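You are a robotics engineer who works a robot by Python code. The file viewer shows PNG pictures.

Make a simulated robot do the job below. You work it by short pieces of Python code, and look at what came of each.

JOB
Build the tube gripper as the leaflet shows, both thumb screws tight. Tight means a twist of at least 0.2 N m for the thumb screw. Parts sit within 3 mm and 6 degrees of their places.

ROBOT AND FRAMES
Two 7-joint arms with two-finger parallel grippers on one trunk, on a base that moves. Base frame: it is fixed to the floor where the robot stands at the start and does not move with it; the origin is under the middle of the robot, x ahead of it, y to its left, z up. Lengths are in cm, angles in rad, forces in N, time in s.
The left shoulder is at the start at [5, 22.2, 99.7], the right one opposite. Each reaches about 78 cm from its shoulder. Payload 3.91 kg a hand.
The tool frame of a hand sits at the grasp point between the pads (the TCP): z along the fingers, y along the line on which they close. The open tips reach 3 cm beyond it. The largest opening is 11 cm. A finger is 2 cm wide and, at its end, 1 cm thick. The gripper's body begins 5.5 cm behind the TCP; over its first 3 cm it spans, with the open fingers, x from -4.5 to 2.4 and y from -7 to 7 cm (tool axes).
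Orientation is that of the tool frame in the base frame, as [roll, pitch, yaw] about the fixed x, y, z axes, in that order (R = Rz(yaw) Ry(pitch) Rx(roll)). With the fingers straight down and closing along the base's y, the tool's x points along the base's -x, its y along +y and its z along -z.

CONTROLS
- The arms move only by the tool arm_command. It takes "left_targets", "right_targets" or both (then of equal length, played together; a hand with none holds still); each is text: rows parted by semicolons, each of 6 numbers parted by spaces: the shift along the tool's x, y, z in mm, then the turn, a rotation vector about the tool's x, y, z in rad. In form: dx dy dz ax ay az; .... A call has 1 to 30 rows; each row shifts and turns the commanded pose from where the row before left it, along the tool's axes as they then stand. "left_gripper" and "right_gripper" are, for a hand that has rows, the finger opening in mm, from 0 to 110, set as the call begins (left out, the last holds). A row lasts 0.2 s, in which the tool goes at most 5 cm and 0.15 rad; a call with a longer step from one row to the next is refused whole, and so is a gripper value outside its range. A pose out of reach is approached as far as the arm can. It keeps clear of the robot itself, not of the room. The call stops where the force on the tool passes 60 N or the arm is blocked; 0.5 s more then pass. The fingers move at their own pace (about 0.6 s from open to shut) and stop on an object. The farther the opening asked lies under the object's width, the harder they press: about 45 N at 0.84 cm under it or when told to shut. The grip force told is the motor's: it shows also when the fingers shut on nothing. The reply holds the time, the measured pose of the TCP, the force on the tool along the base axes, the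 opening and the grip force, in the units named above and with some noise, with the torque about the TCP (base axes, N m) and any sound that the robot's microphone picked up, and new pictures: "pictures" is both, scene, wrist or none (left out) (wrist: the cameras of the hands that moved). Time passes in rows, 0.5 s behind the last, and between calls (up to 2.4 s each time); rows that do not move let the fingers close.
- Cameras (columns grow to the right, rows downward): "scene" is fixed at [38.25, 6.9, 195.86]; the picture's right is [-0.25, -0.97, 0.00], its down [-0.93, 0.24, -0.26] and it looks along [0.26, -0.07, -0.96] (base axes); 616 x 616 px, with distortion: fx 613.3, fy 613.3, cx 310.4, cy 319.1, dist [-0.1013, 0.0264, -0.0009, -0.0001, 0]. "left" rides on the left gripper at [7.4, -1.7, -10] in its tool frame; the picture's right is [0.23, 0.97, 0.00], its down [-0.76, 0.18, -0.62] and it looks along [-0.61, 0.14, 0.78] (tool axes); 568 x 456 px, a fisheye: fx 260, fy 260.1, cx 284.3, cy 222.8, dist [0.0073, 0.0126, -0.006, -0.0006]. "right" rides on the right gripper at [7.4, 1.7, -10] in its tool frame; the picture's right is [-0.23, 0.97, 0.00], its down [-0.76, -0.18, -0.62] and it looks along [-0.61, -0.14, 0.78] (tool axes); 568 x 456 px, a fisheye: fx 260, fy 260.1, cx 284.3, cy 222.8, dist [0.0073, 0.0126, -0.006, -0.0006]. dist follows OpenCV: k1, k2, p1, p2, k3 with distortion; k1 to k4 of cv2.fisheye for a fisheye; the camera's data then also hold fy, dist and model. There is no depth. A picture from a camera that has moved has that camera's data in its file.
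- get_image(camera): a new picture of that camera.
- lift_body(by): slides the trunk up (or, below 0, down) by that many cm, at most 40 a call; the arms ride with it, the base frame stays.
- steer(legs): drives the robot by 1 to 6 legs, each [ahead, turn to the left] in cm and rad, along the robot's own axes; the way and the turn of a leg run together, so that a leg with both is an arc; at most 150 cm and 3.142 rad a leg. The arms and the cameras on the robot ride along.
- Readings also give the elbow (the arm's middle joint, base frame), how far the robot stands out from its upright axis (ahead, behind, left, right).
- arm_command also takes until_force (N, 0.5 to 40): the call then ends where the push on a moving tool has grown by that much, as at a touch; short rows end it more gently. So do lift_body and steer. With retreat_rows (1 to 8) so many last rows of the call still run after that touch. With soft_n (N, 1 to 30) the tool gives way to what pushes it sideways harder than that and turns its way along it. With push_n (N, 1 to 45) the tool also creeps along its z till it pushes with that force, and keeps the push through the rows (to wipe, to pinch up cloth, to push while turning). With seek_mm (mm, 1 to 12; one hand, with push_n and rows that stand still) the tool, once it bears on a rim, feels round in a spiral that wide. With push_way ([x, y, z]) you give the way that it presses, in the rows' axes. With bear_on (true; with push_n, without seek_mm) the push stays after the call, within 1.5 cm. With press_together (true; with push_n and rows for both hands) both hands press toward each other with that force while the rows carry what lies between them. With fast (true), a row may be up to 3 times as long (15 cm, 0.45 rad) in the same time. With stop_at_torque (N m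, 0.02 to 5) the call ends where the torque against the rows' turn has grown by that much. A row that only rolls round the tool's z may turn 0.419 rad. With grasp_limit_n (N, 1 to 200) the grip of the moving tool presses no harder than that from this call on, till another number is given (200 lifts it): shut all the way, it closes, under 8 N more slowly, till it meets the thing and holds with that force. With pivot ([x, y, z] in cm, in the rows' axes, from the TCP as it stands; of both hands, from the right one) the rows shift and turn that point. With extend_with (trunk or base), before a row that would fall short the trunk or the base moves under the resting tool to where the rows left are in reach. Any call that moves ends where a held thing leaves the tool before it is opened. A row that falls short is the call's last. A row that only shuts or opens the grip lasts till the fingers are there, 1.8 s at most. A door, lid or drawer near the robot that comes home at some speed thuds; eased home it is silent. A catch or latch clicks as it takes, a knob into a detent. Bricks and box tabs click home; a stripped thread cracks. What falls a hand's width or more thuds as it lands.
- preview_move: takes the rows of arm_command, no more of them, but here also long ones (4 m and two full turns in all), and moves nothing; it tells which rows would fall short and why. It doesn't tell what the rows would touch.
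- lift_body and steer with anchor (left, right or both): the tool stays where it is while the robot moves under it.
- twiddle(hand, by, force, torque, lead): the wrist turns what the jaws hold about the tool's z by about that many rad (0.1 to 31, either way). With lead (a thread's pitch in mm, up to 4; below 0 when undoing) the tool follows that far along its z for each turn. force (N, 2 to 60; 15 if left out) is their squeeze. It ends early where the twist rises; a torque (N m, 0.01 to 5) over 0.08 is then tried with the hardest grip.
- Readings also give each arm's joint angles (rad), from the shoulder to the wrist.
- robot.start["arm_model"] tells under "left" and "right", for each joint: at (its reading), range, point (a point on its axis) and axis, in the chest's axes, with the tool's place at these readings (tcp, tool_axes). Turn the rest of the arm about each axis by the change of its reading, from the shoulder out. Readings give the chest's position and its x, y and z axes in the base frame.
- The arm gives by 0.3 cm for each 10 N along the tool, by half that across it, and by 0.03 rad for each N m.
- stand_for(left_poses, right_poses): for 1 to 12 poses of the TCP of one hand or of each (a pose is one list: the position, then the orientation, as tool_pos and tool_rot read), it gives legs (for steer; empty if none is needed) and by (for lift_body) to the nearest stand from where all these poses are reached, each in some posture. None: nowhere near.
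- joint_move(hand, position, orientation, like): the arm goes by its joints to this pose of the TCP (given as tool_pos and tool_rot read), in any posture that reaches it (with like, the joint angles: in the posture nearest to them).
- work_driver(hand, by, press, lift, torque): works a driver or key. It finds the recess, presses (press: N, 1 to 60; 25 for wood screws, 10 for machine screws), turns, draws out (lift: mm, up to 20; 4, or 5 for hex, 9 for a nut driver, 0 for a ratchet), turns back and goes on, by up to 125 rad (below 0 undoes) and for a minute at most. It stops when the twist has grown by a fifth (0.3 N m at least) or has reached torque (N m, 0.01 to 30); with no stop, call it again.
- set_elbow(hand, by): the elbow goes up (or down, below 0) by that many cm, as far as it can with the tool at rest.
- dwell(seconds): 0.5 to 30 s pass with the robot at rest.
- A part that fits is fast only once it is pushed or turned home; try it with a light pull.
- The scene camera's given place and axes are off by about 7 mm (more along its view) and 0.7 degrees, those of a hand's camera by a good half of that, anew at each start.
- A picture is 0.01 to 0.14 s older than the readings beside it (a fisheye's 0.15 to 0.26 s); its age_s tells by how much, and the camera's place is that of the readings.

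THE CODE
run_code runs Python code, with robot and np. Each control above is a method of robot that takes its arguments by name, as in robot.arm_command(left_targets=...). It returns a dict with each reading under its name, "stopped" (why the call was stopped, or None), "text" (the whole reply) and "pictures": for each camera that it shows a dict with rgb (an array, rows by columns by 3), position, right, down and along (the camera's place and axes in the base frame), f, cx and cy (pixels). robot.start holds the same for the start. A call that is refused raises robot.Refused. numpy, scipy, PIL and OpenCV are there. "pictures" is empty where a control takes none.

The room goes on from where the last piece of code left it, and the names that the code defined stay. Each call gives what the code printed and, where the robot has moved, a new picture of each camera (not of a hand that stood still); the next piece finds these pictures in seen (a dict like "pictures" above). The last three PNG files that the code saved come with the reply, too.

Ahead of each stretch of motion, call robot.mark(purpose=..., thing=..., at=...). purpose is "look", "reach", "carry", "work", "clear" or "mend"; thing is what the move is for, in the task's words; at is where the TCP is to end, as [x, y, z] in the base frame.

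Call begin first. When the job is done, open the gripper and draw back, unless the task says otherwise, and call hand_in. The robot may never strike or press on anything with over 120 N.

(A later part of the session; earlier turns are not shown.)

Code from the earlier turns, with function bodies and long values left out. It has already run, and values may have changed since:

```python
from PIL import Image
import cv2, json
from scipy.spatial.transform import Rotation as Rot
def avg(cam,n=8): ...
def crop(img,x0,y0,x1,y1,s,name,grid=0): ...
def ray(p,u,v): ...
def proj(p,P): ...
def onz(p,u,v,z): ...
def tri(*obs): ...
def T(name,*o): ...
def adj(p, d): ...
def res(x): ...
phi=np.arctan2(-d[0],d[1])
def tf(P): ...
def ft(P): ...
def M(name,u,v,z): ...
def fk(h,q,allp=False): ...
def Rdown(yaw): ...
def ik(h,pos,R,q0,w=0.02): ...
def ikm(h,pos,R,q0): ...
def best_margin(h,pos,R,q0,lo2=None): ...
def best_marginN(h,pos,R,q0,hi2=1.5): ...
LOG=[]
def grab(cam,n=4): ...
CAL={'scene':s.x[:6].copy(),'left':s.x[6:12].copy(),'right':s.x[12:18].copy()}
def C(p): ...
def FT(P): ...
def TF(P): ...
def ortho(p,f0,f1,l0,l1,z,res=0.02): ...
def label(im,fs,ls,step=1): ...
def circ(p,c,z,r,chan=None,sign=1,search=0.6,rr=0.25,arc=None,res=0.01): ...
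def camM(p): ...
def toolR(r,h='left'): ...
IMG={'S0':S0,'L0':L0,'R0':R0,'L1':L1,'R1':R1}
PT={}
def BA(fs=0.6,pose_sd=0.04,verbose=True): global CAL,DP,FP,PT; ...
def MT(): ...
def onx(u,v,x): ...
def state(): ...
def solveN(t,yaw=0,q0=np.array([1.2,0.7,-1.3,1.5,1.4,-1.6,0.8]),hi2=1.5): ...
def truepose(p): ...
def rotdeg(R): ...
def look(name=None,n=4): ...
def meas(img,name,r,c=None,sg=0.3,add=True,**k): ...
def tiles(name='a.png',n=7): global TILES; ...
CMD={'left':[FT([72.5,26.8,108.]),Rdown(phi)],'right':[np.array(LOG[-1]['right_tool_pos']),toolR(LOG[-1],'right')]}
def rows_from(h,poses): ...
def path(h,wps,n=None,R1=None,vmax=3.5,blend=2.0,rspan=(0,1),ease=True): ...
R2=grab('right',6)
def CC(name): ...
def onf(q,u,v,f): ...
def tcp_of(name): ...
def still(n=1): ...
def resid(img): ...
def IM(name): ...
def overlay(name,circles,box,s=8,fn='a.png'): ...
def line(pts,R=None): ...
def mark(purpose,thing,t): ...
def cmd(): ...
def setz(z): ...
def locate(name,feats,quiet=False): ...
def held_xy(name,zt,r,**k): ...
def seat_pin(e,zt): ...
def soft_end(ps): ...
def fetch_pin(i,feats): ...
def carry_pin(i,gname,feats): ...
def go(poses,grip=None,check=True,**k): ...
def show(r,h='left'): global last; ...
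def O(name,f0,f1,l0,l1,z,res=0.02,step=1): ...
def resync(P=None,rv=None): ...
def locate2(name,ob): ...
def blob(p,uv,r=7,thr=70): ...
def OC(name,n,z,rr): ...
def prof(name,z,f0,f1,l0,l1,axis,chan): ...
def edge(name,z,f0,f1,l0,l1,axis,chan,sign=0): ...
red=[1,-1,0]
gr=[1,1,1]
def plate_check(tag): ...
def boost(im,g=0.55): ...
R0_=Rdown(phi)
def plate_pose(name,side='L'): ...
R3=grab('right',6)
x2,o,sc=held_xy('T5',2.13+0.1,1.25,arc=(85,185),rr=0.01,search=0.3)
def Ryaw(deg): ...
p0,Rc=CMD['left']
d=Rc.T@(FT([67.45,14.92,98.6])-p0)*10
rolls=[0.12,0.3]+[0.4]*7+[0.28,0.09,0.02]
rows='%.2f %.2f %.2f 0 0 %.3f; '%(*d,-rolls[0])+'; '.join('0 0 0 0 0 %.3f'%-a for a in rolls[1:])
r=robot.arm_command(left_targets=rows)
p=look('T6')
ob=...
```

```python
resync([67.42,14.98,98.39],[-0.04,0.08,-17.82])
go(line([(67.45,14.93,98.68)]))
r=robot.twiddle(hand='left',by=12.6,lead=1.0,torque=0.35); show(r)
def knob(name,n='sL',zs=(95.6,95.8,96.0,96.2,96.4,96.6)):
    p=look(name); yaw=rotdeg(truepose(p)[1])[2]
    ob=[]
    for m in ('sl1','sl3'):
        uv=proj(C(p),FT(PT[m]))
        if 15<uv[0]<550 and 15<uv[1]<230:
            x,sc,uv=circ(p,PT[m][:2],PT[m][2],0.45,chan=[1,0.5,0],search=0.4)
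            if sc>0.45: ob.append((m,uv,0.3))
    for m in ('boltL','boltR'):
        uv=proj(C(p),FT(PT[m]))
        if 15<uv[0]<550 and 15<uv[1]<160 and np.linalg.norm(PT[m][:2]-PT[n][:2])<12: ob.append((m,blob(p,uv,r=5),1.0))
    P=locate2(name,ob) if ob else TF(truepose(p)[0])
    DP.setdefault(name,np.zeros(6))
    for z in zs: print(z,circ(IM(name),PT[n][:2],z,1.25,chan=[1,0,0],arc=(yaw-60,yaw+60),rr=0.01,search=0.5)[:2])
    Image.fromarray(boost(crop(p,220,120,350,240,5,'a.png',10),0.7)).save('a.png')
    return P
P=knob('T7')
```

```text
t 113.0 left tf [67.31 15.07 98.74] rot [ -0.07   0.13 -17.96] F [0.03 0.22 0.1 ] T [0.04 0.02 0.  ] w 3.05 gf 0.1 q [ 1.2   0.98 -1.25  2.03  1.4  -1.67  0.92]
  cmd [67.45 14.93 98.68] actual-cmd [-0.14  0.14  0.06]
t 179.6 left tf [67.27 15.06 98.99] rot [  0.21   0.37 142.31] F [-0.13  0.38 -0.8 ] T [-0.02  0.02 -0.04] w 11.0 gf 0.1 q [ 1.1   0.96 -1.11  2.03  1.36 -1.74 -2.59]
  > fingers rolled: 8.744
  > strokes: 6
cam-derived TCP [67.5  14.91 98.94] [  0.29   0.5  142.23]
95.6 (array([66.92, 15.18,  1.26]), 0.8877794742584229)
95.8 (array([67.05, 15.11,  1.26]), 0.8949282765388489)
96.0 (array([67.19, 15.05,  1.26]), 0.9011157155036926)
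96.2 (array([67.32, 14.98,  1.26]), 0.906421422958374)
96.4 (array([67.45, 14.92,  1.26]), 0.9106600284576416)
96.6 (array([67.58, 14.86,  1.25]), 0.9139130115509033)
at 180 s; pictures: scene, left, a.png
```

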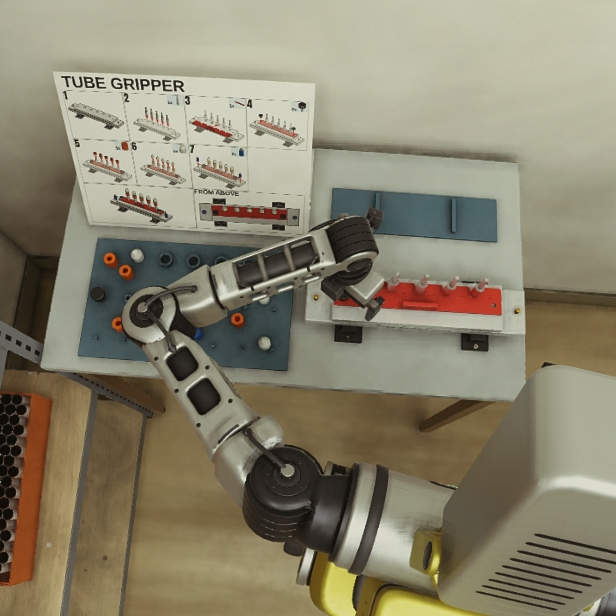

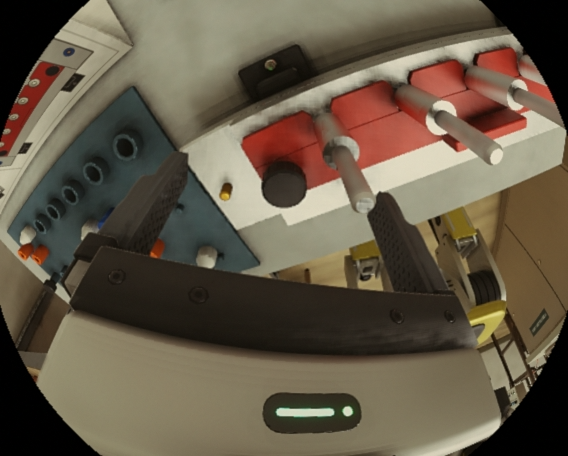

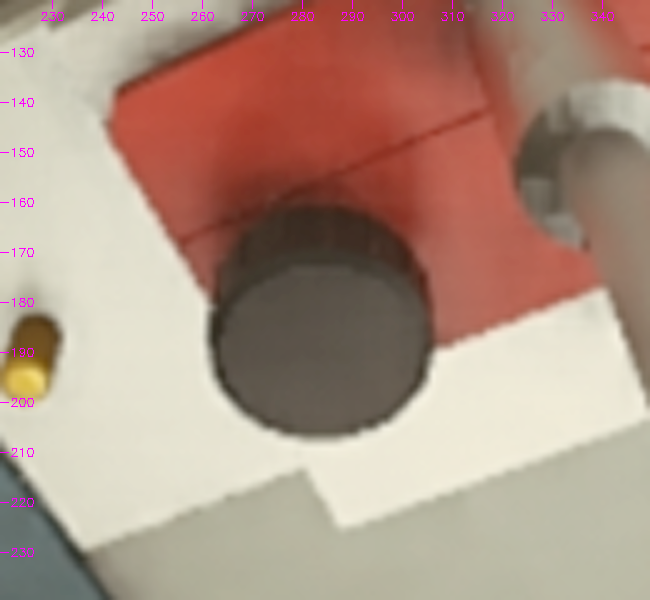

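```python
print(r['stopped'],[l for l in r['text'].split('\n') if not l.startswith(('left_','right_'))])
def rolls_for(a):
    s=np.sign(a); a=abs(a); n=int(np.ceil((a-0.6)/0.41)); return [s*x for x in [0.2]+[(a-0.6)/n]*n+[0.28,0.12]]
def roll(a,shift=(0,0,0),dz_each=0.0,**k):
    """roll about tool z by a (positive: clockwise from above); shift (table frame) in a first small row"""
    p0,Rc=CMD['left']; d=Rc.T@FT(shift)*10; rl=rolls_for(a); rows=[]
    if np.linalg.norm(d)>0: rows.append('%.2f %.2f %.2f 0 0 %.4f'%(*d,np.sign(a)*0.1)); rl[0]-=np.sign(a)*0.1
    rows+=['0 0 0 0 0 %.4f'%x for x in rl]
    r=robot.arm_command(left_targets='; '.join(rows),**k); show(r)
    CMD['left']=[p0+FT(shift),Rc@Rot.from_euler('z',a).as_matrix()]; return r
def knob_rel(name,ztop,show_=False):
    p=look(name); DP[name]=np.zeros(6); P,R=tcp_of(name); yaw=rotdeg(R)[2]
    x,sc,uv=circ(p,P[:2],ztop-0.1,1.255,chan=[1,0,0],arc=(yaw-70,yaw+70),rr=0.01,search=0.4)
    o=x[:2]-P[:2]-TF(R[:,2])[:2]*2; ex=np.array([np.cos(np.radians(yaw)),np.sin(np.radians(yaw))]); ey=np.array([-ex[1],ex[0]])
    print('knob rel: along view',round(o@ex,3),'across',round(o@ey,3),'=> across shift (f,l)',ey*(o@ey),'sc',round(sc,2)); return ey*(o@ey),o@ex
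CMD['left']=[FT([67.42,14.95,98.96]),Rot.from_euler('z',phi).as_matrix()@Rot.from_rotvec(np.radians([0.25,0.43,142.3])).as_matrix()@np.diag([-1.,1,-1])]
print('tilt',TF(CMD['left'][1][:,2]))
go(still(),grip=30)
r=roll(-5.37,shift=(0.0,0,-0.33))
knob_rel('T8',96.5); print('tilt',TF(toolR(r)[:,2]))
```

```text
None ['time_s: 179.6', 'trunk travel left (down, up): [-45.3, 3.0]', 'robot x, y, heading: [23.63, -6.48, -0.545]', 'stands out: [50.4, 29.3, 52.5, 54.8]', 'chest position: [23.37, -6.58, 121.04]', 'chest axes: [[0.8543, -0.5197, 0.0], [0.5197, 0.8543, 0.0], [0.0, 0.0, 1.0]]', 'fingers rolled: 8.744', 'strokes: 6']
tilt [-0. -0. -1.]
t 180.4 left tf [67.27 15.06 98.99] rot [  0.21   0.37 142.31] F [-0.38  0.82 -0.5 ] T [ 0.04 -0.02  0.04] w 3.01 gf 0.2 q [ 1.1   0.96 -1.11  2.03  1.36 -1.74 -2.59]
  cmd [67.42 14.95 98.96] actual-cmd [-0.15  0.11  0.03]
t 184.0 left tf [67.45 14.98 98.57] rot [-0.15  0.57 90.  ] F [-0.26  0.76  0.2 ] T [-0.03 -0.02 -0.01] w 3.01 gf 0.0 q [ 0.94  0.9  -0.92  2.03  1.29 -1.83  2.75]
cam-derived TCP [67.33 14.92 98.69] [-0.11  0.47 89.95]
knob rel: along view 0.164 across 0.065 => across shift (f,l) [-0.07  0.  ] sc 0.81
tilt [-0.   -0.01 -1.  ]
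at 184 s; pictures: scene, left
```

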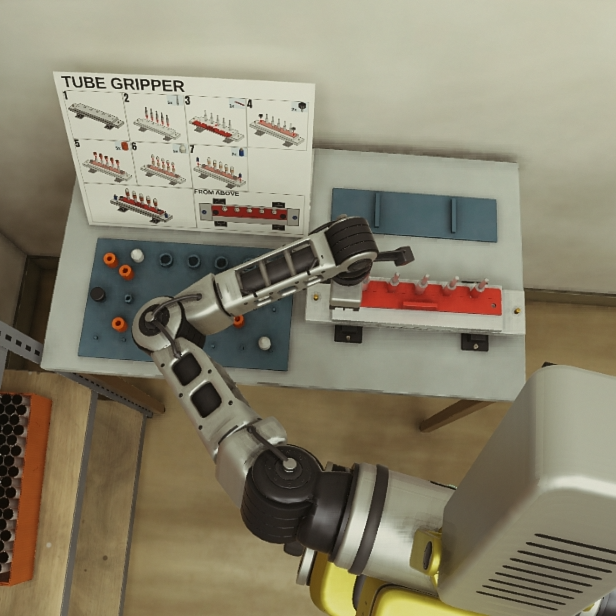

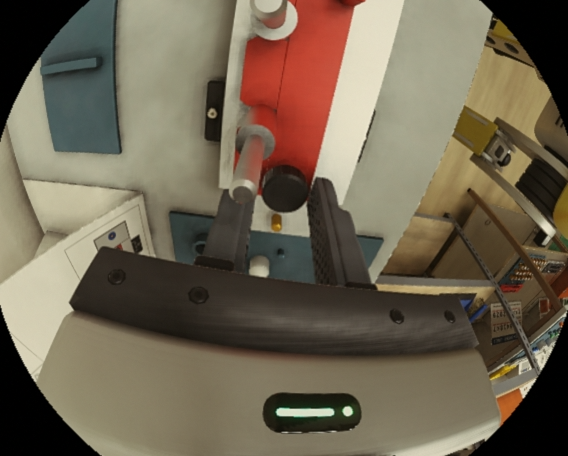

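```python
def level():
    """row that sets the commanded tool z straight down, keeping yaw"""
    yaw=np.arctan2(-CMD['left'][1][1,0],-CMD['left'][1][0,0]); return Rdown(yaw)
def stroke(a,grip,pre=None,**k):
    p0,Rc=CMD['left']; rows=[]
    if pre is None: rows.append('0 0 0 0 0 0')
    else:
        rows.append('0 0 0 0 0 0'); rows.append(rows_from('left',[pre])); p0,Rc=pre
    rows+=['0 0 0 0 0 %.4f'%x for x in rolls_for(a)]
    t0=LOG[-1]['time_s']; r=robot.arm_command(left_targets='; '.join(rows),left_gripper=grip,**k); show(r); print('   rows',len(rows),'took',round(r['time_s']-t0,1))
    CMD['left']=[p0,Rc@Rot.from_euler('z',a).as_matrix()]; return r
resync(None,[-0.13,0.52,89.97])
go([(CMD['left'][0]+FT([-0.05,0.03,0]),level())])
r=stroke(5.5,0,grasp_limit_n=15,stop_at_torque=0.12)
knob_rel('T9',96.42)
```

```text
t 184.3 left tf [67.39 14.92 98.46] rot [ 0.21  0.12 90.23] F [-0.89  0.44 -0.5 ] T [-0.02 -0.05  0.01] w 3.01 gf 0.0 q [ 0.94  0.9  -0.93  2.03  1.28 -1.84  2.76]
  cmd [67.37 14.98 98.63] actual-cmd [ 0.02 -0.06 -0.17]
t 188.3 left tf [67.36 14.9  98.5 ] rot [ -0.22   0.04 134.63] F [ 0.94 -3.38 -0.1 ] T [ 0.   -0.03  0.01] w 2.41 gf 12.8 q [ 1.18  0.98 -1.23  2.04  1.38 -1.68 -2.71]
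   rows 16 took 4.0
cam-derived TCP [67.41 15.07 98.44] [ -0.14  -0.04 134.54]
knob rel: along view -0.016 across -0.009 => across shift (f,l) [0.01 0.01] sc 0.8
at 188 s; pictures: scene, left
```

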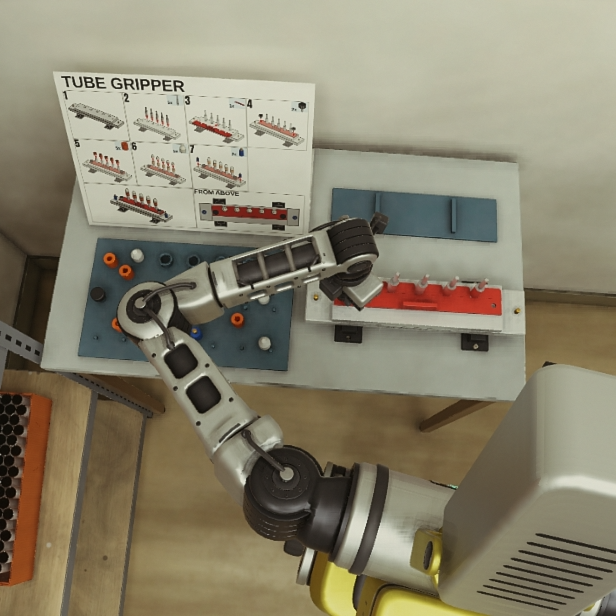

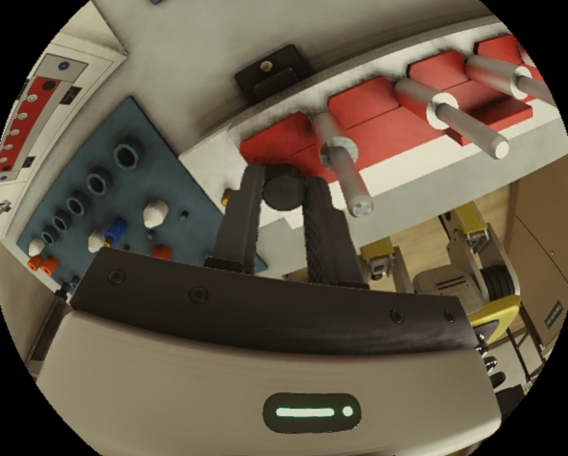

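```python
def cycles(n,a=5.5,dz=0.088,shift=(0,0),ztop=None):
    for i in range(n):
        pre=(CMD['left'][0]+FT([shift[0],shift[1],-dz]),CMD['left'][1]); shift=(0,0)
        stroke(-a,30,pre=pre)
        r=stroke(a,0,grasp_limit_n=15,stop_at_torque=0.12)
        F=np.array(r['left_contact_force'])
        if r['stopped'] or np.linalg.norm(F)>12 or r['left_grip_width']<2.2: return r
    return r
r=cycles(4,shift=(0.02,-0.04))
knob_rel('T9',96.07)
```

```text
t 192.3 left tf [67.31 14.93 98.46] rot [ 0.03  0.03 90.12] F [-0.44  0.06 -0.1 ] T [-0.02  0.   -0.03] w 2.98 gf 0.1 q [ 0.94  0.9  -0.93  2.04  1.28 -1.84  2.76]
   rows 17 took 4.0
t 196.3 left tf [67.41 15.04 98.49] rot [  0.19  -0.12 134.69] F [-2.56 -0.55 -0.5 ] T [ 0.07 -0.06  0.01] w 2.37 gf 12.6 q [ 1.19  0.98 -1.24  2.03  1.39 -1.68 -2.7 ]
   rows 16 took 4.0
t 200.4 left tf [67.44 15.03 98.45] rot [ 0.16  0.16 90.4 ] F [-0.35 -0.22 -0.7 ] T [-0.    0.04  0.  ] w 2.97 gf 0.1 q [ 0.94  0.9  -0.93  2.03  1.28 -1.84  2.76]
   rows 17 took 4.1
t 203.2 left tf [67.41 14.9  98.4 ] rot [  0.05  -0.1  -61.04] F [ 0.21  1.23 -0.7 ] T [ 0.05  0.05 -0.09] w 2.38 gf 13.2 q [ 1.07  0.95 -1.09  2.03  1.34 -1.74  0.14]
  > stopped in row 9 (left hand): the torque grew by the amount asked; the commanded pose is now the measured one
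   rows 16 took 2.8
cam-derived TCP [67.56 14.88 98.42] [  0.11  -0.15 -61.04]
knob rel: along view 0.294 across 0.068 => across shift (f,l) [0.06 0.03] sc 0.46
at 203 s; pictures: scene, left
```

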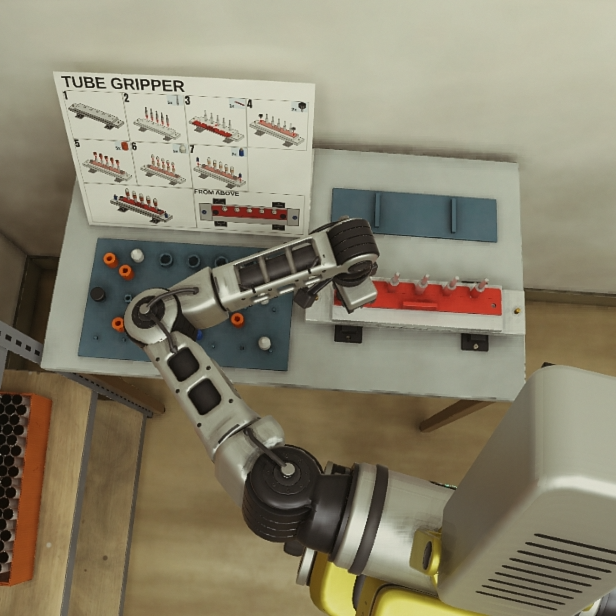

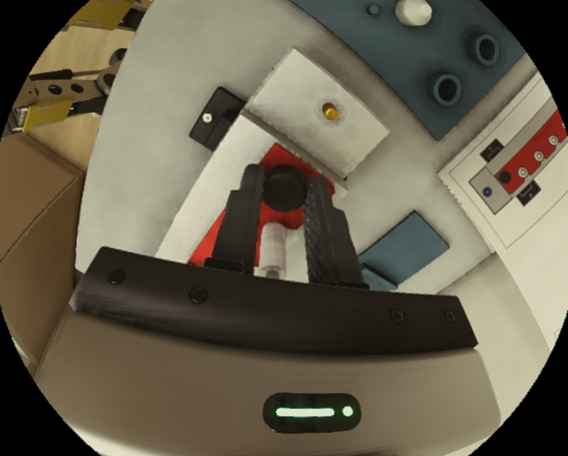

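```python
print(r['text'])
R4=grab('right',10); IMG['R4']=R4
im=crop(R4,395,78,435,108,26,'b.png',5)
q=adj(R4,CAL['right']); 
def rloc(p):
    ob=[('boltR',blob(p,proj(C(p),FT(PT['boltR'])),r=4)),('boltL',blob(p,proj(C(p),FT(PT['boltL'])),r=3))]; print(ob,[proj(C(p),FT(PT[n])) for n,_ in ob])
rloc(R4); rloc(R2)
for z in (94.62,95,95.5,96,96.5): 
    u,v=proj(CC('R2'),FT([67.45,14.92-1.2,z])); print(z,u,v)
Image.fromarray(boost(im,0.6)).save('b.png')
Image.fromarray(boost(crop(IMG['T9'],240,130,340,230,9,'a.png',10),0.6)).save('a.png')
```

```text
time_s: 203.2
left_tool_pos: [68.62, -7.56, 98.4]
left_tool_rot: [3.14, 0.001, 1.749]
left_contact_force: [0.6, 1.1, -0.7]
left_wrist_torque: [0.06, 0.03, -0.09]
left_grip_width: 2.38
left_gripper_force: 13.2
left_joint angles: [1.07, 0.949, -1.094, 2.03, 1.337, -1.745, 0.145]
left_elbow: [65.62, 21.05, 112.85]
right_tool_pos: [45.25, -53.39, 112.08]
right_tool_rot: [2.44, 0.002, 2.815]
right_contact_force: [0.8, -0.6, 0.2]
right_wrist_torque: [0.02, 0.01, 0.01]
right_grip_width: 11.0
right_gripper_force: 0.0
right_joint angles: [1.796, 1.171, -1.691, 1.534, -0.794, 1.548, -2.978]
right_elbow: [13.26, -57.89, 123.8]
left joints allow a turn about the tool's z of: [3.142, -2.967]
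trunk travel left (down, up): [-45.2, 3.0]
robot x, y, heading: [23.63, -6.48, -0.545]
stands out: [50.4, 29.3, 52.3, 54.7]
chest position: [23.44, -6.52, 121.0]
chest axes: [[0.8543, -0.5197, 0.0], [0.5197, 0.8543, 0.0], [0.0, 0.0, 1.0]]
stopped in row 9 (left hand): the torque grew by the amount asked; the commanded pose is now the measured one
[('boltR', (312.95545454545453, 87.46545454545455)), ('boltL', (381.66409691629957, 66.78414096916299))] [array([313.08,  90.24]), array([382.14,  68.44])]
[('boltR', (313.0376731301939, 88.5174515235457)), ('boltL', (382.0384307445957, 66.79903923138511))] [array([313.1 ,  89.62]), array([382.11,  68.15])]
94.62 407.39140261803095 94.6425105316118
95 408.8993264418681 94.83222715029837
95.5 410.895296502988 95.08786912208761
96 412.90467328301463 95.35044622915841
96.5 414.92737384945303 95.62006724267677
at 203 s; pictures: b.png, a.png
```

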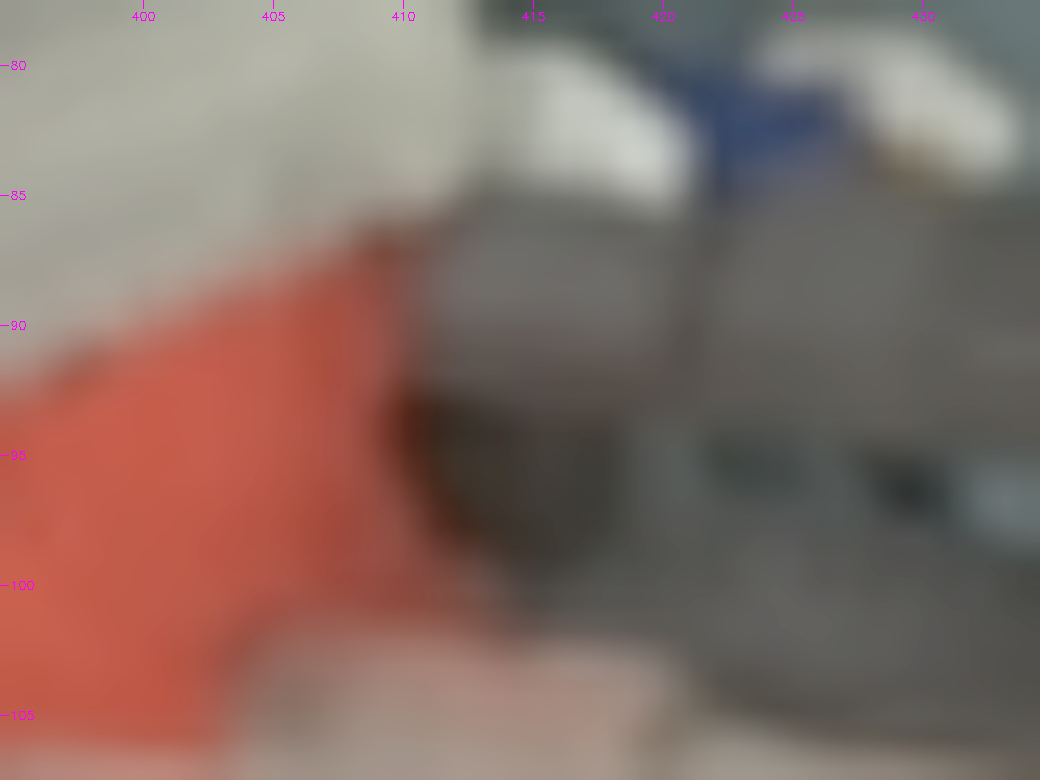

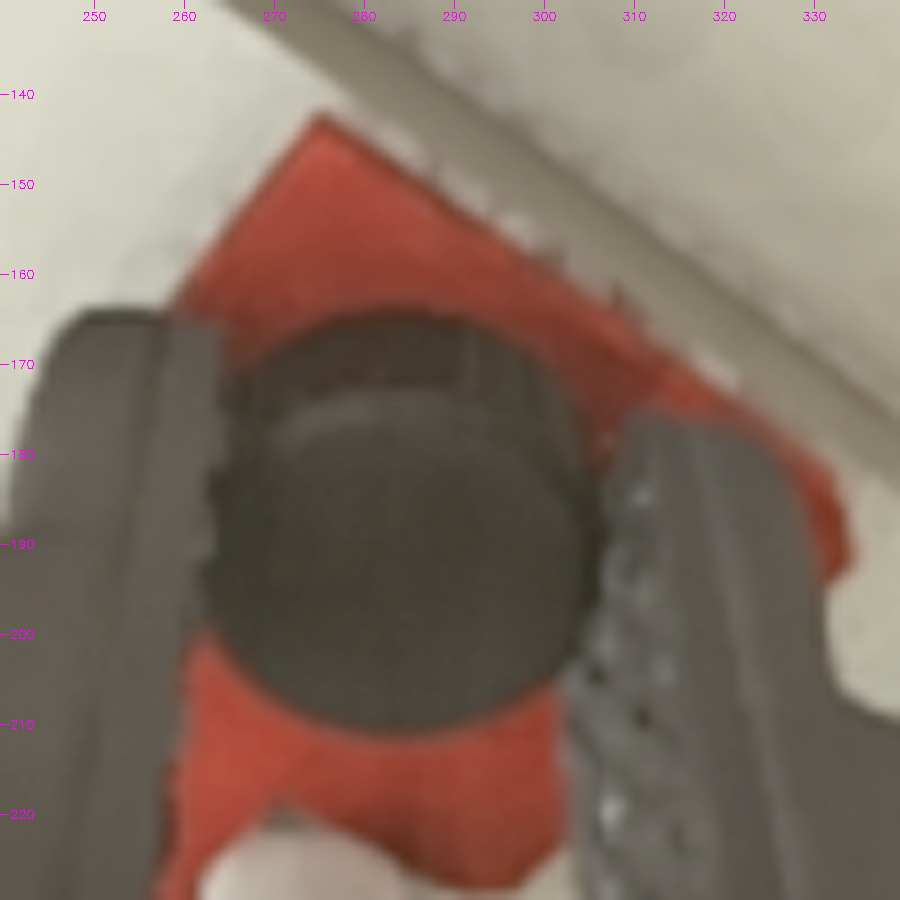

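```python
resync([67.47,14.9,98.41],[0.08,-0.12,-61.04])
def turn_slow(a,n,grip=None,**k):
    rows=(['0 0 0 0 0 0'] if grip is not None else [])+['0 0 0 0 0 %.4f'%(a/n)]*n
    kk={} if grip is None else dict(left_gripper=grip)
    r=robot.arm_command(left_targets='; '.join(rows),**kk,**k); show(r)
    CMD['left'][1]=CMD['left'][1]@Rot.from_euler('z',a).as_matrix(); return r
r=turn_slow(0.3,5,grip=0,grasp_limit_n=200,stop_at_torque=0.55)
```

```text
t 205.0 left tf [67.42 14.9  98.4 ] rot [  0.08  -0.06 -77.77] F [ 3.16 -0.3  -0.5 ] T [-0.    0.03  0.16] w 2.27 gf 43.4 q [ 1.08  0.95 -1.11  2.03  1.34 -1.74 -0.14]
at 205 s; pictures: scene, left
```

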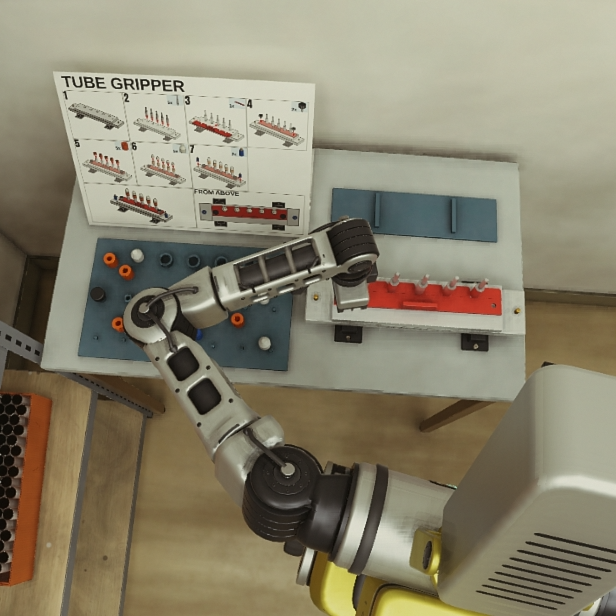

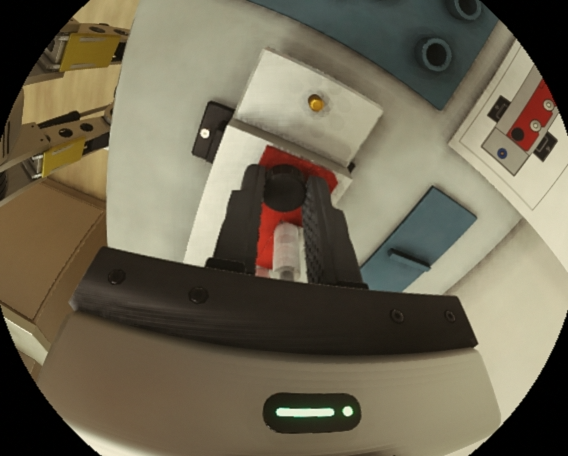

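```python
r=turn_slow(0.35,5,stop_at_torque=0.45)
```

```text
t 206.4 left tf [67.42 14.89 98.4 ] rot [  0.07   0.11 -97.65] F [0.02 2.44 0.5 ] T [-0.08 -0.02  0.17] w 2.27 gf 42.7 q [ 1.09  0.96 -1.12  2.03  1.35 -1.73 -0.49]
at 206 s; pictures: scene, left
```

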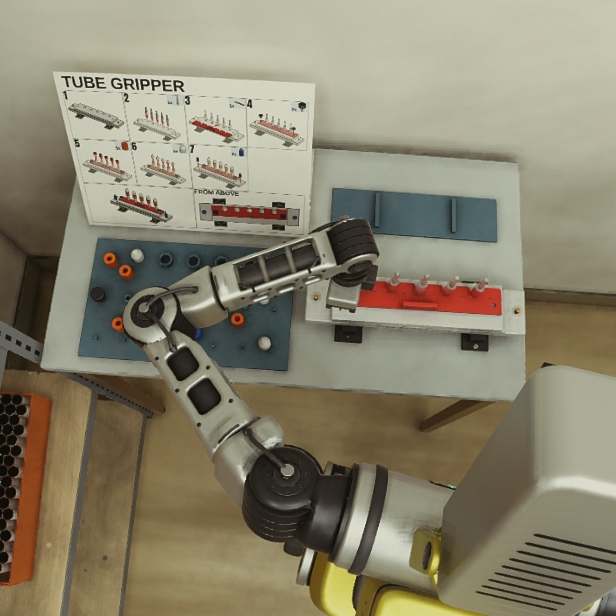

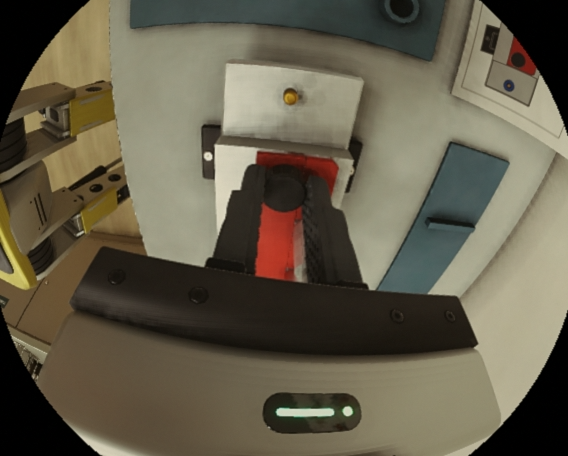

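```python
r=turn_slow(0.9,9,stop_at_torque=0.2)
```

```text
t 210.4 left tf [67.4  14.88 98.4 ] rot [  -0.09    0.02 -145.9 ] F [ 0.03 -0.41  0.4 ] T [ 0.02 -0.02 -0.12] w 2.28 gf 43.0 q [ 1.14  0.97 -1.18  2.03  1.37 -1.7  -1.32]
  > stopped in row 9 (left hand): the torque grew by the amount asked; the commanded pose is now the measured one
at 210 s; pictures: scene, left
```

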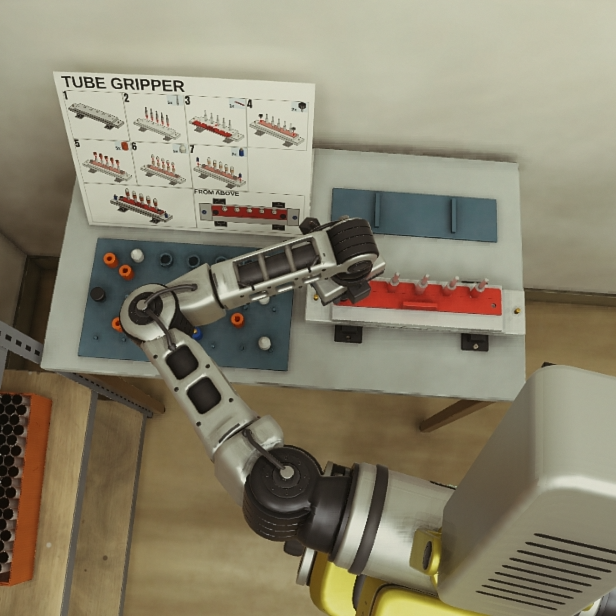

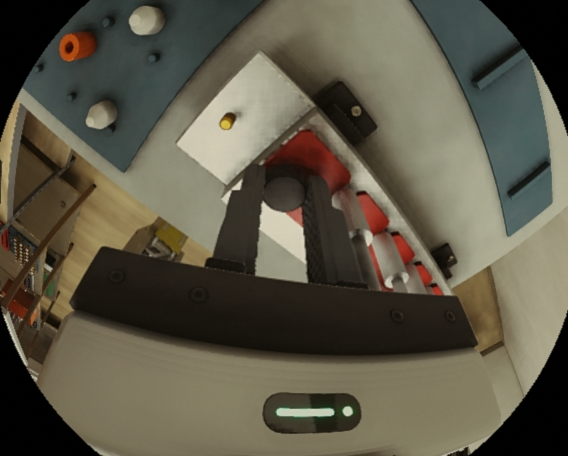

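```python
resync([67.42,14.88,98.4],[-0.09,0.02,-145.9])
r=turn_slow(0.15,3)
```

```text
t 211.3 left tf [67.4 14.9 98.4] rot [  -0.11    0.1  -153.  ] F [-0.57  0.76  0.3 ] T [-0.24 -0.12  0.4 ] w 2.28 gf 44.1 q [ 1.14  0.97 -1.18  2.03  1.37 -1.7  -1.45]
at 211 s; pictures: scene, left
```

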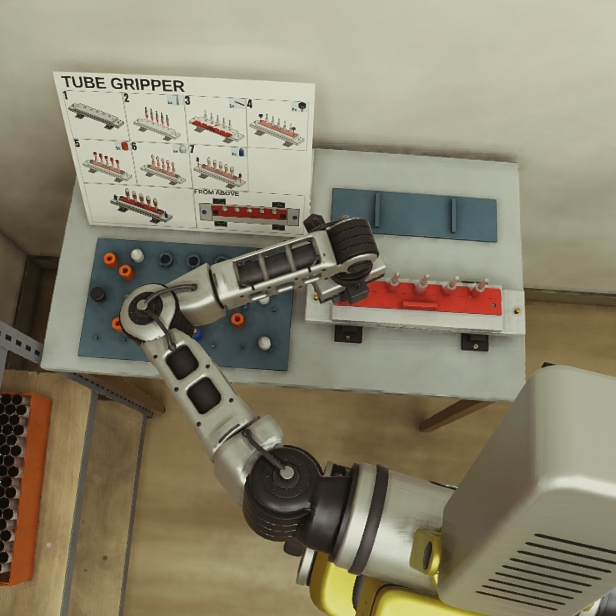

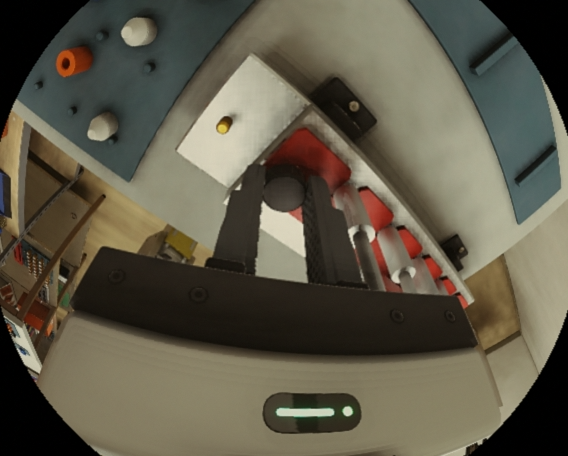

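```python
IMG['S10']=grab('scene',10); nm='S10'; z=94.62
print('near',[edge(nm,z-0.42,65.2,66.5,l0,l0+2,0,red) for l0 in (-3,-7,-12)],'far',edge(nm,z,70.1,71.3,-12.2,-11,0,red),'(70.65) end',edge(nm,z,66.5,68.5,-13.5,-12.4,1,red))
print('before',[edge('S7',z-0.42,65.2,66.5,l0,l0+2,0,red) for l0 in (-3,-7,-12)])
x,sc,uv=circ(IMG[nm],PT['sR'][:2],94.62,0.37,chan=[1,-1,0],search=0.4); print(x,x[:2]-PT['sR'][:2],sc)
Image.fromarray(np.hstack([OC(k,'sR',94.62,0.38) for k in ('S7','S10')])).save('a.png')
```

```text
near [65.917, 65.942, 65.966] far 70.672 (70.65) end -12.845
before [65.875, 65.949, 65.957]
[ 67.5  -11.44   0.37] [0.08 0.06] 0.2821721136569977
at 211 s; pictures: a.png
```

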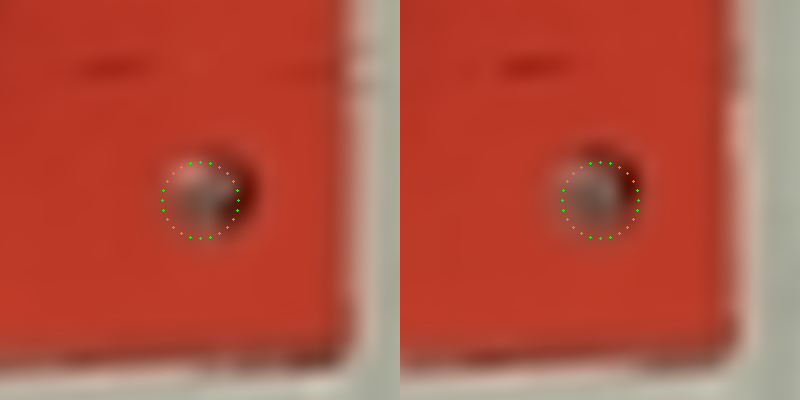

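```python
x=circ(IMG['S10'],PT['th2'][:2],91.6,1.27,chan=[-0.3,0.3,1.5],arc=(-30,130),rr=0.02,search=0.5); print(x[:2]); assert np.linalg.norm(x[0][:2]-PT['th2'][:2])<0.25
resync([67.42,14.9,98.4],[-0.1,0.05,-154.3])
c=cmd(); mark('clear','thumb screw',c+[0,0.3,2.4]); go(still(),grip=30)
go(path('left',[c+[-0.05,0.15,2.4]],n=3))
t=np.array([65.76,59.0,93.7]); mark('reach','thumb screw',t)
ps=path('left',[(66.5,24,101.5),(65.76,59.0,98.0),t],R1=R0_,blend=[(5,5),(5,2.5)],n=26,rspan=(0.02,0.88),ease=False)
print(max(Rot.from_matrix(a[1].T@b[1]).magnitude() for a,b in zip(ps,ps[1:])))
ps=ps[:-1]+[(FT(t+[0,0,0.7]),R0_),(FT(t+[0,0,0.1]),R0_),ps[-1],ps[-1],ps[-1]]
r=go(ps,grip=38)
p=look('U0'); P=locate('U0',['sl2','sl3'])
x,o,sc=held_xy('U0',P[2]-91.5,1.26,chan=[-0.3,0.3,1.5],arc=(-60,60),rr=0.01,search=0.3); print(x,o,sc)
Image.fromarray(boost(crop(p,210,120,370,260,5,'a.png',10))).save('a.png')
```

```text
(array([65.78, 58.92,  1.26]), 0.30023470520973206)
t 211.8 left tf [67.39 14.91 98.41] rot [  -0.16    0.01 -153.69] F [ 0.42 -0.91 -0.3 ] T [-0.04  0.01 -0.03] w 3.0 gf 0.1 q [ 1.14  0.97 -1.18  2.03  1.37 -1.7  -1.46]
  cmd [67.42 14.9  98.4 ] actual-cmd [-0.03  0.01  0.01]
t 213.1 left tf [ 67.44  15.09 100.75] rot [  -0.13   -0.16 -153.69] F [ 0.48 -0.16  0.4 ] T [-0.01  0.02  0.02] w 3.0 gf 0.1 q [ 1.18  0.97 -1.15  2.04  1.42 -1.75 -1.46]
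  cmd [ 67.37  15.05 100.8 ] actual-cmd [ 0.07  0.04 -0.05]
0.12044023894372369
t 219.2 left tf [65.28 59.07 93.48] rot [-0.21  0.11  0.44] F [-0.73 -0.35 -1.  ] T [ 0.01 -0.02 -0.03] w 3.78 gf 0.0 q [ 0.84  1.7  -1.27  1.28  1.79 -1.2  -0.22]
  cmd [65.76 59.   93.7 ] actual-cmd [-0.48  0.07 -0.22]
cam-derived TCP [65.54 59.18 93.48] [-0.21  0.09  0.28]
U0 used ['sl2'] rms 1.04 tcp [65.28 59.18 93.33] [-0.21  0.1   0.28] err [-0.48  0.18 -0.37]
[65.84 58.84  1.27] [ 0.56 -0.34] 0.40368226170539856
at 219 s; pictures: scene, left, a.png
```

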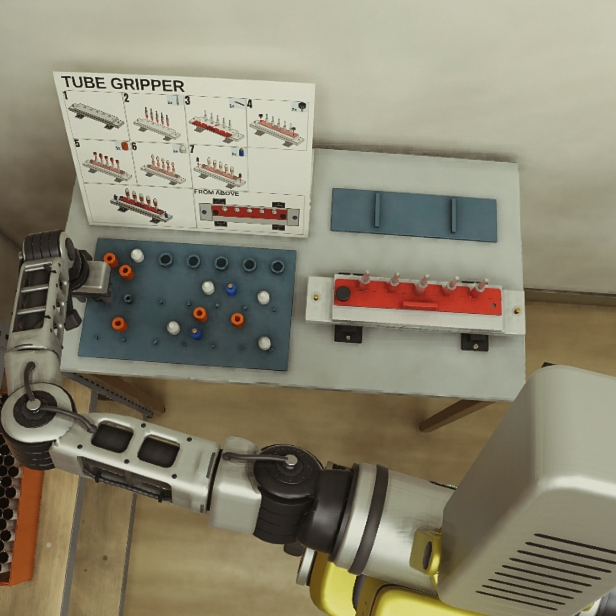

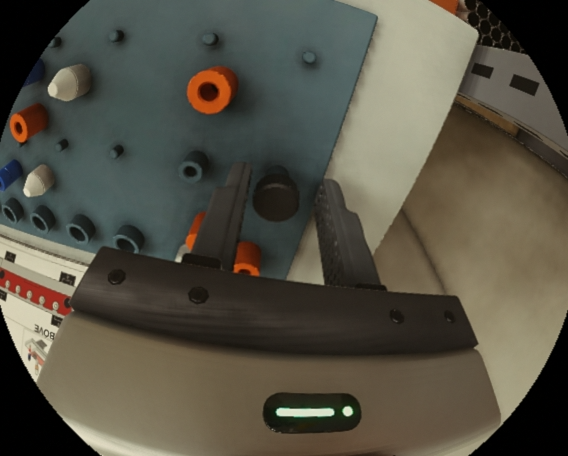

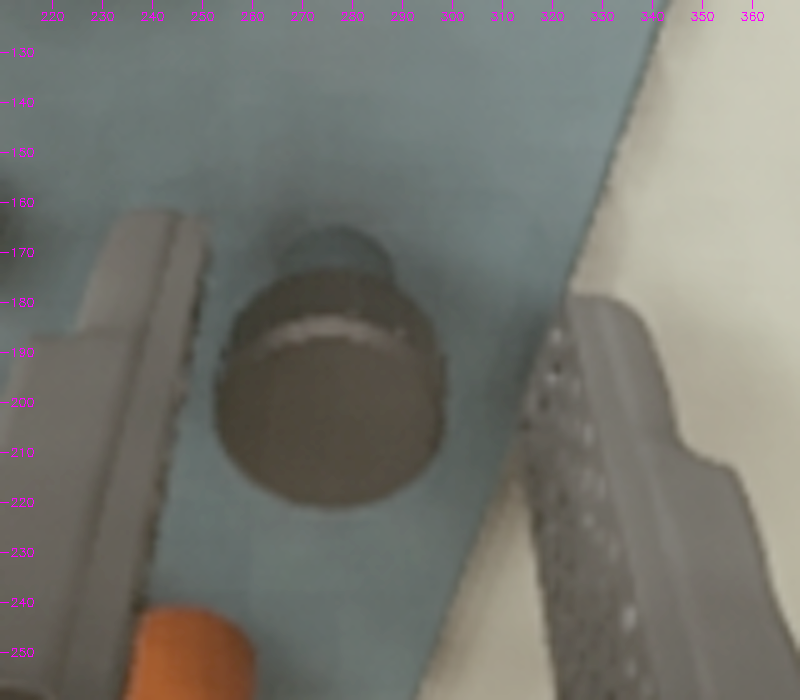

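```python
resync([65.28,59.22,93.4],[-0.21,0.1,0.36])
go(line([(65.74,58.97,93.7)],R0_))
r=go(still(),grip=0)
p=look('U1'); P=locate('U1',['sl2'])
x,o,sc=held_xy('U1',P[2]-91.5,1.255,chan=[-0.3,0.3,1.5],arc=(-50,50),rr=0.01,search=0.3); print(x,o,sc)
for nm in ('T1','U1'):
    print(nm,[edge_ for edge_ in [int(np.argmax(np.diff(cv2.GaussianBlur(IMG[nm]['rgb'][200:225,280:289].astype(float).mean((1,2))[None],(0,0),0.7)[0])))+200.5]])
a=boost(crop(IMG['T1'],240,145,330,230,7,'a.png',10)); b=boost(crop(p,240,145,330,230,7,'a.png',10)); Image.fromarray(np.hstack([a,b])).save('a.png')
```

```text
t 219.7 left tf [65.84 58.76 93.92] rot [-0.21  0.11  0.44] F [-0.41  0.28 -0.4 ] T [-0.01  0.01  0.01] w 3.78 gf 0.0 q [ 0.85  1.69 -1.25  1.28  1.77 -1.22 -0.21]
  cmd [65.74 58.97 93.7 ] actual-cmd [ 0.1  -0.21  0.22]
t 220.4 left tf [65.62 58.75 93.72] rot [ 0.09 -0.17  0.32] F [-0.54  0.66 -0.3 ] T [-0.02  0.02  0.02] w 2.32 gf 44.4 q [ 0.85  1.7  -1.25  1.29  1.77 -1.2  -0.2 ]
  cmd [65.74 58.97 93.7 ] actual-cmd [-0.12 -0.22  0.02]
cam-derived TCP [65.9  58.72 93.86] [ 0.08 -0.31  0.2 ]
U1 used ['sl2'] rms 0.97 tcp [65.69 58.87 93.76] [ 0.09 -0.3   0.2 ] err [-0.05 -0.1   0.06]
[65.89 58.9   1.24] [0.2  0.03] 0.3855643570423126
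T1 [211.5]
U1 [211.5]
at 220 s; pictures: scene, left, a.png
```

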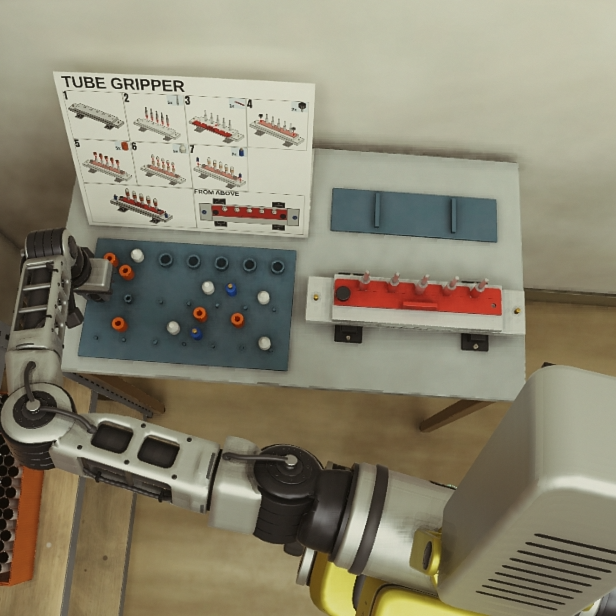

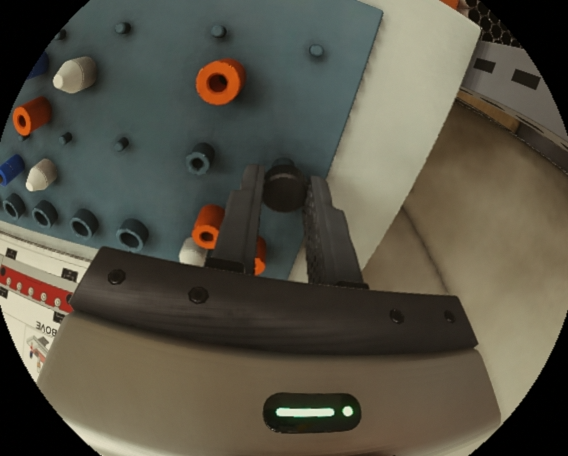

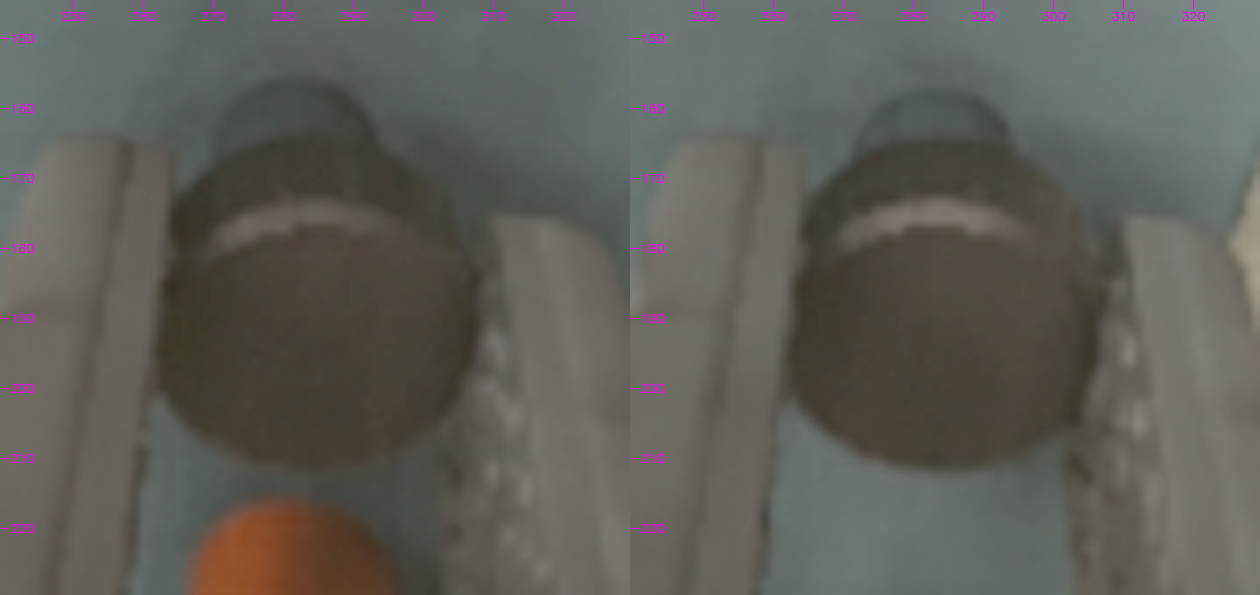

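```python
resync([65.70,58.87,93.76],[-0.05,-0.15,0.22])
c=cmd(); t=np.array([67.41,-11.57,100.5]); mark('carry','thumb screw',[*t[:2],99.0])
ps=path('left',[(c[0],c[1],102.9),(64.8,20,102.9),(64.8,-11.6,102.9),t],R1=Ryaw(70),blend=[(5.5,8),(5,5),(4,2)],rspan=(0.1,0.6),vmax=4.2,n=26)
print(max(Rot.from_matrix(a[1].T@b[1]).magnitude() for a,b in zip(ps,ps[1:])),max(np.linalg.norm(a[0]-b[0]) for a,b in zip(ps,ps[1:])))
r=go(ps+[ps[-1]]*3)
p=look('U2'); DP['U2']=np.zeros(6); P,R=tcp_of('U2')
x,sc,uv=circ(p,PT['sR'][:2],94.62,0.38,chan=[1,-1,0],search=0.7,rr=0.03,arc=(150,350)); print('plate hole',x,sc,'rel tcp',x[:2]-P[:2])
x2,o,sc=held_xy('U2',2.2,1.255,arc=(20,120),chan=[1,0,0],rr=0.01,search=0.3); print('knob top',x2,o,sc)
Image.fromarray(boost(crop(p,220,110,350,230,7,'a.png',10),0.7)).save('a.png')
R4=grab('right',6); crop(R4,320,100,400,160,12,'b.png',5);
```

```text
0.10409345980610704 3.4038694548862196
t 226.3 left tf [ 67.32 -11.6  100.45] rot [ 0.2  -0.01 69.78] F [ 0.76 -0.38  0.  ] T [ 0.02 -0.    0.01] w 2.32 gf 44.7 q [ 1.4   0.1  -1.4   1.4   1.37 -1.7   2.7 ]
  cmd [ 67.41 -11.57 100.5 ] actual-cmd [-0.09 -0.03 -0.05]
cam-derived TCP [ 67.44 -11.71 100.44] [ 0.21 -0.18 69.79]
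plate hole [ 67.53 -11.45   0.37] 0.4283158381847967 rel tcp [0.09 0.25]
knob top [ 67.48 -11.56   1.24] [0.03 0.15] 0.7074292898178101
at 226 s; pictures: scene, left, a.png, b.png
```

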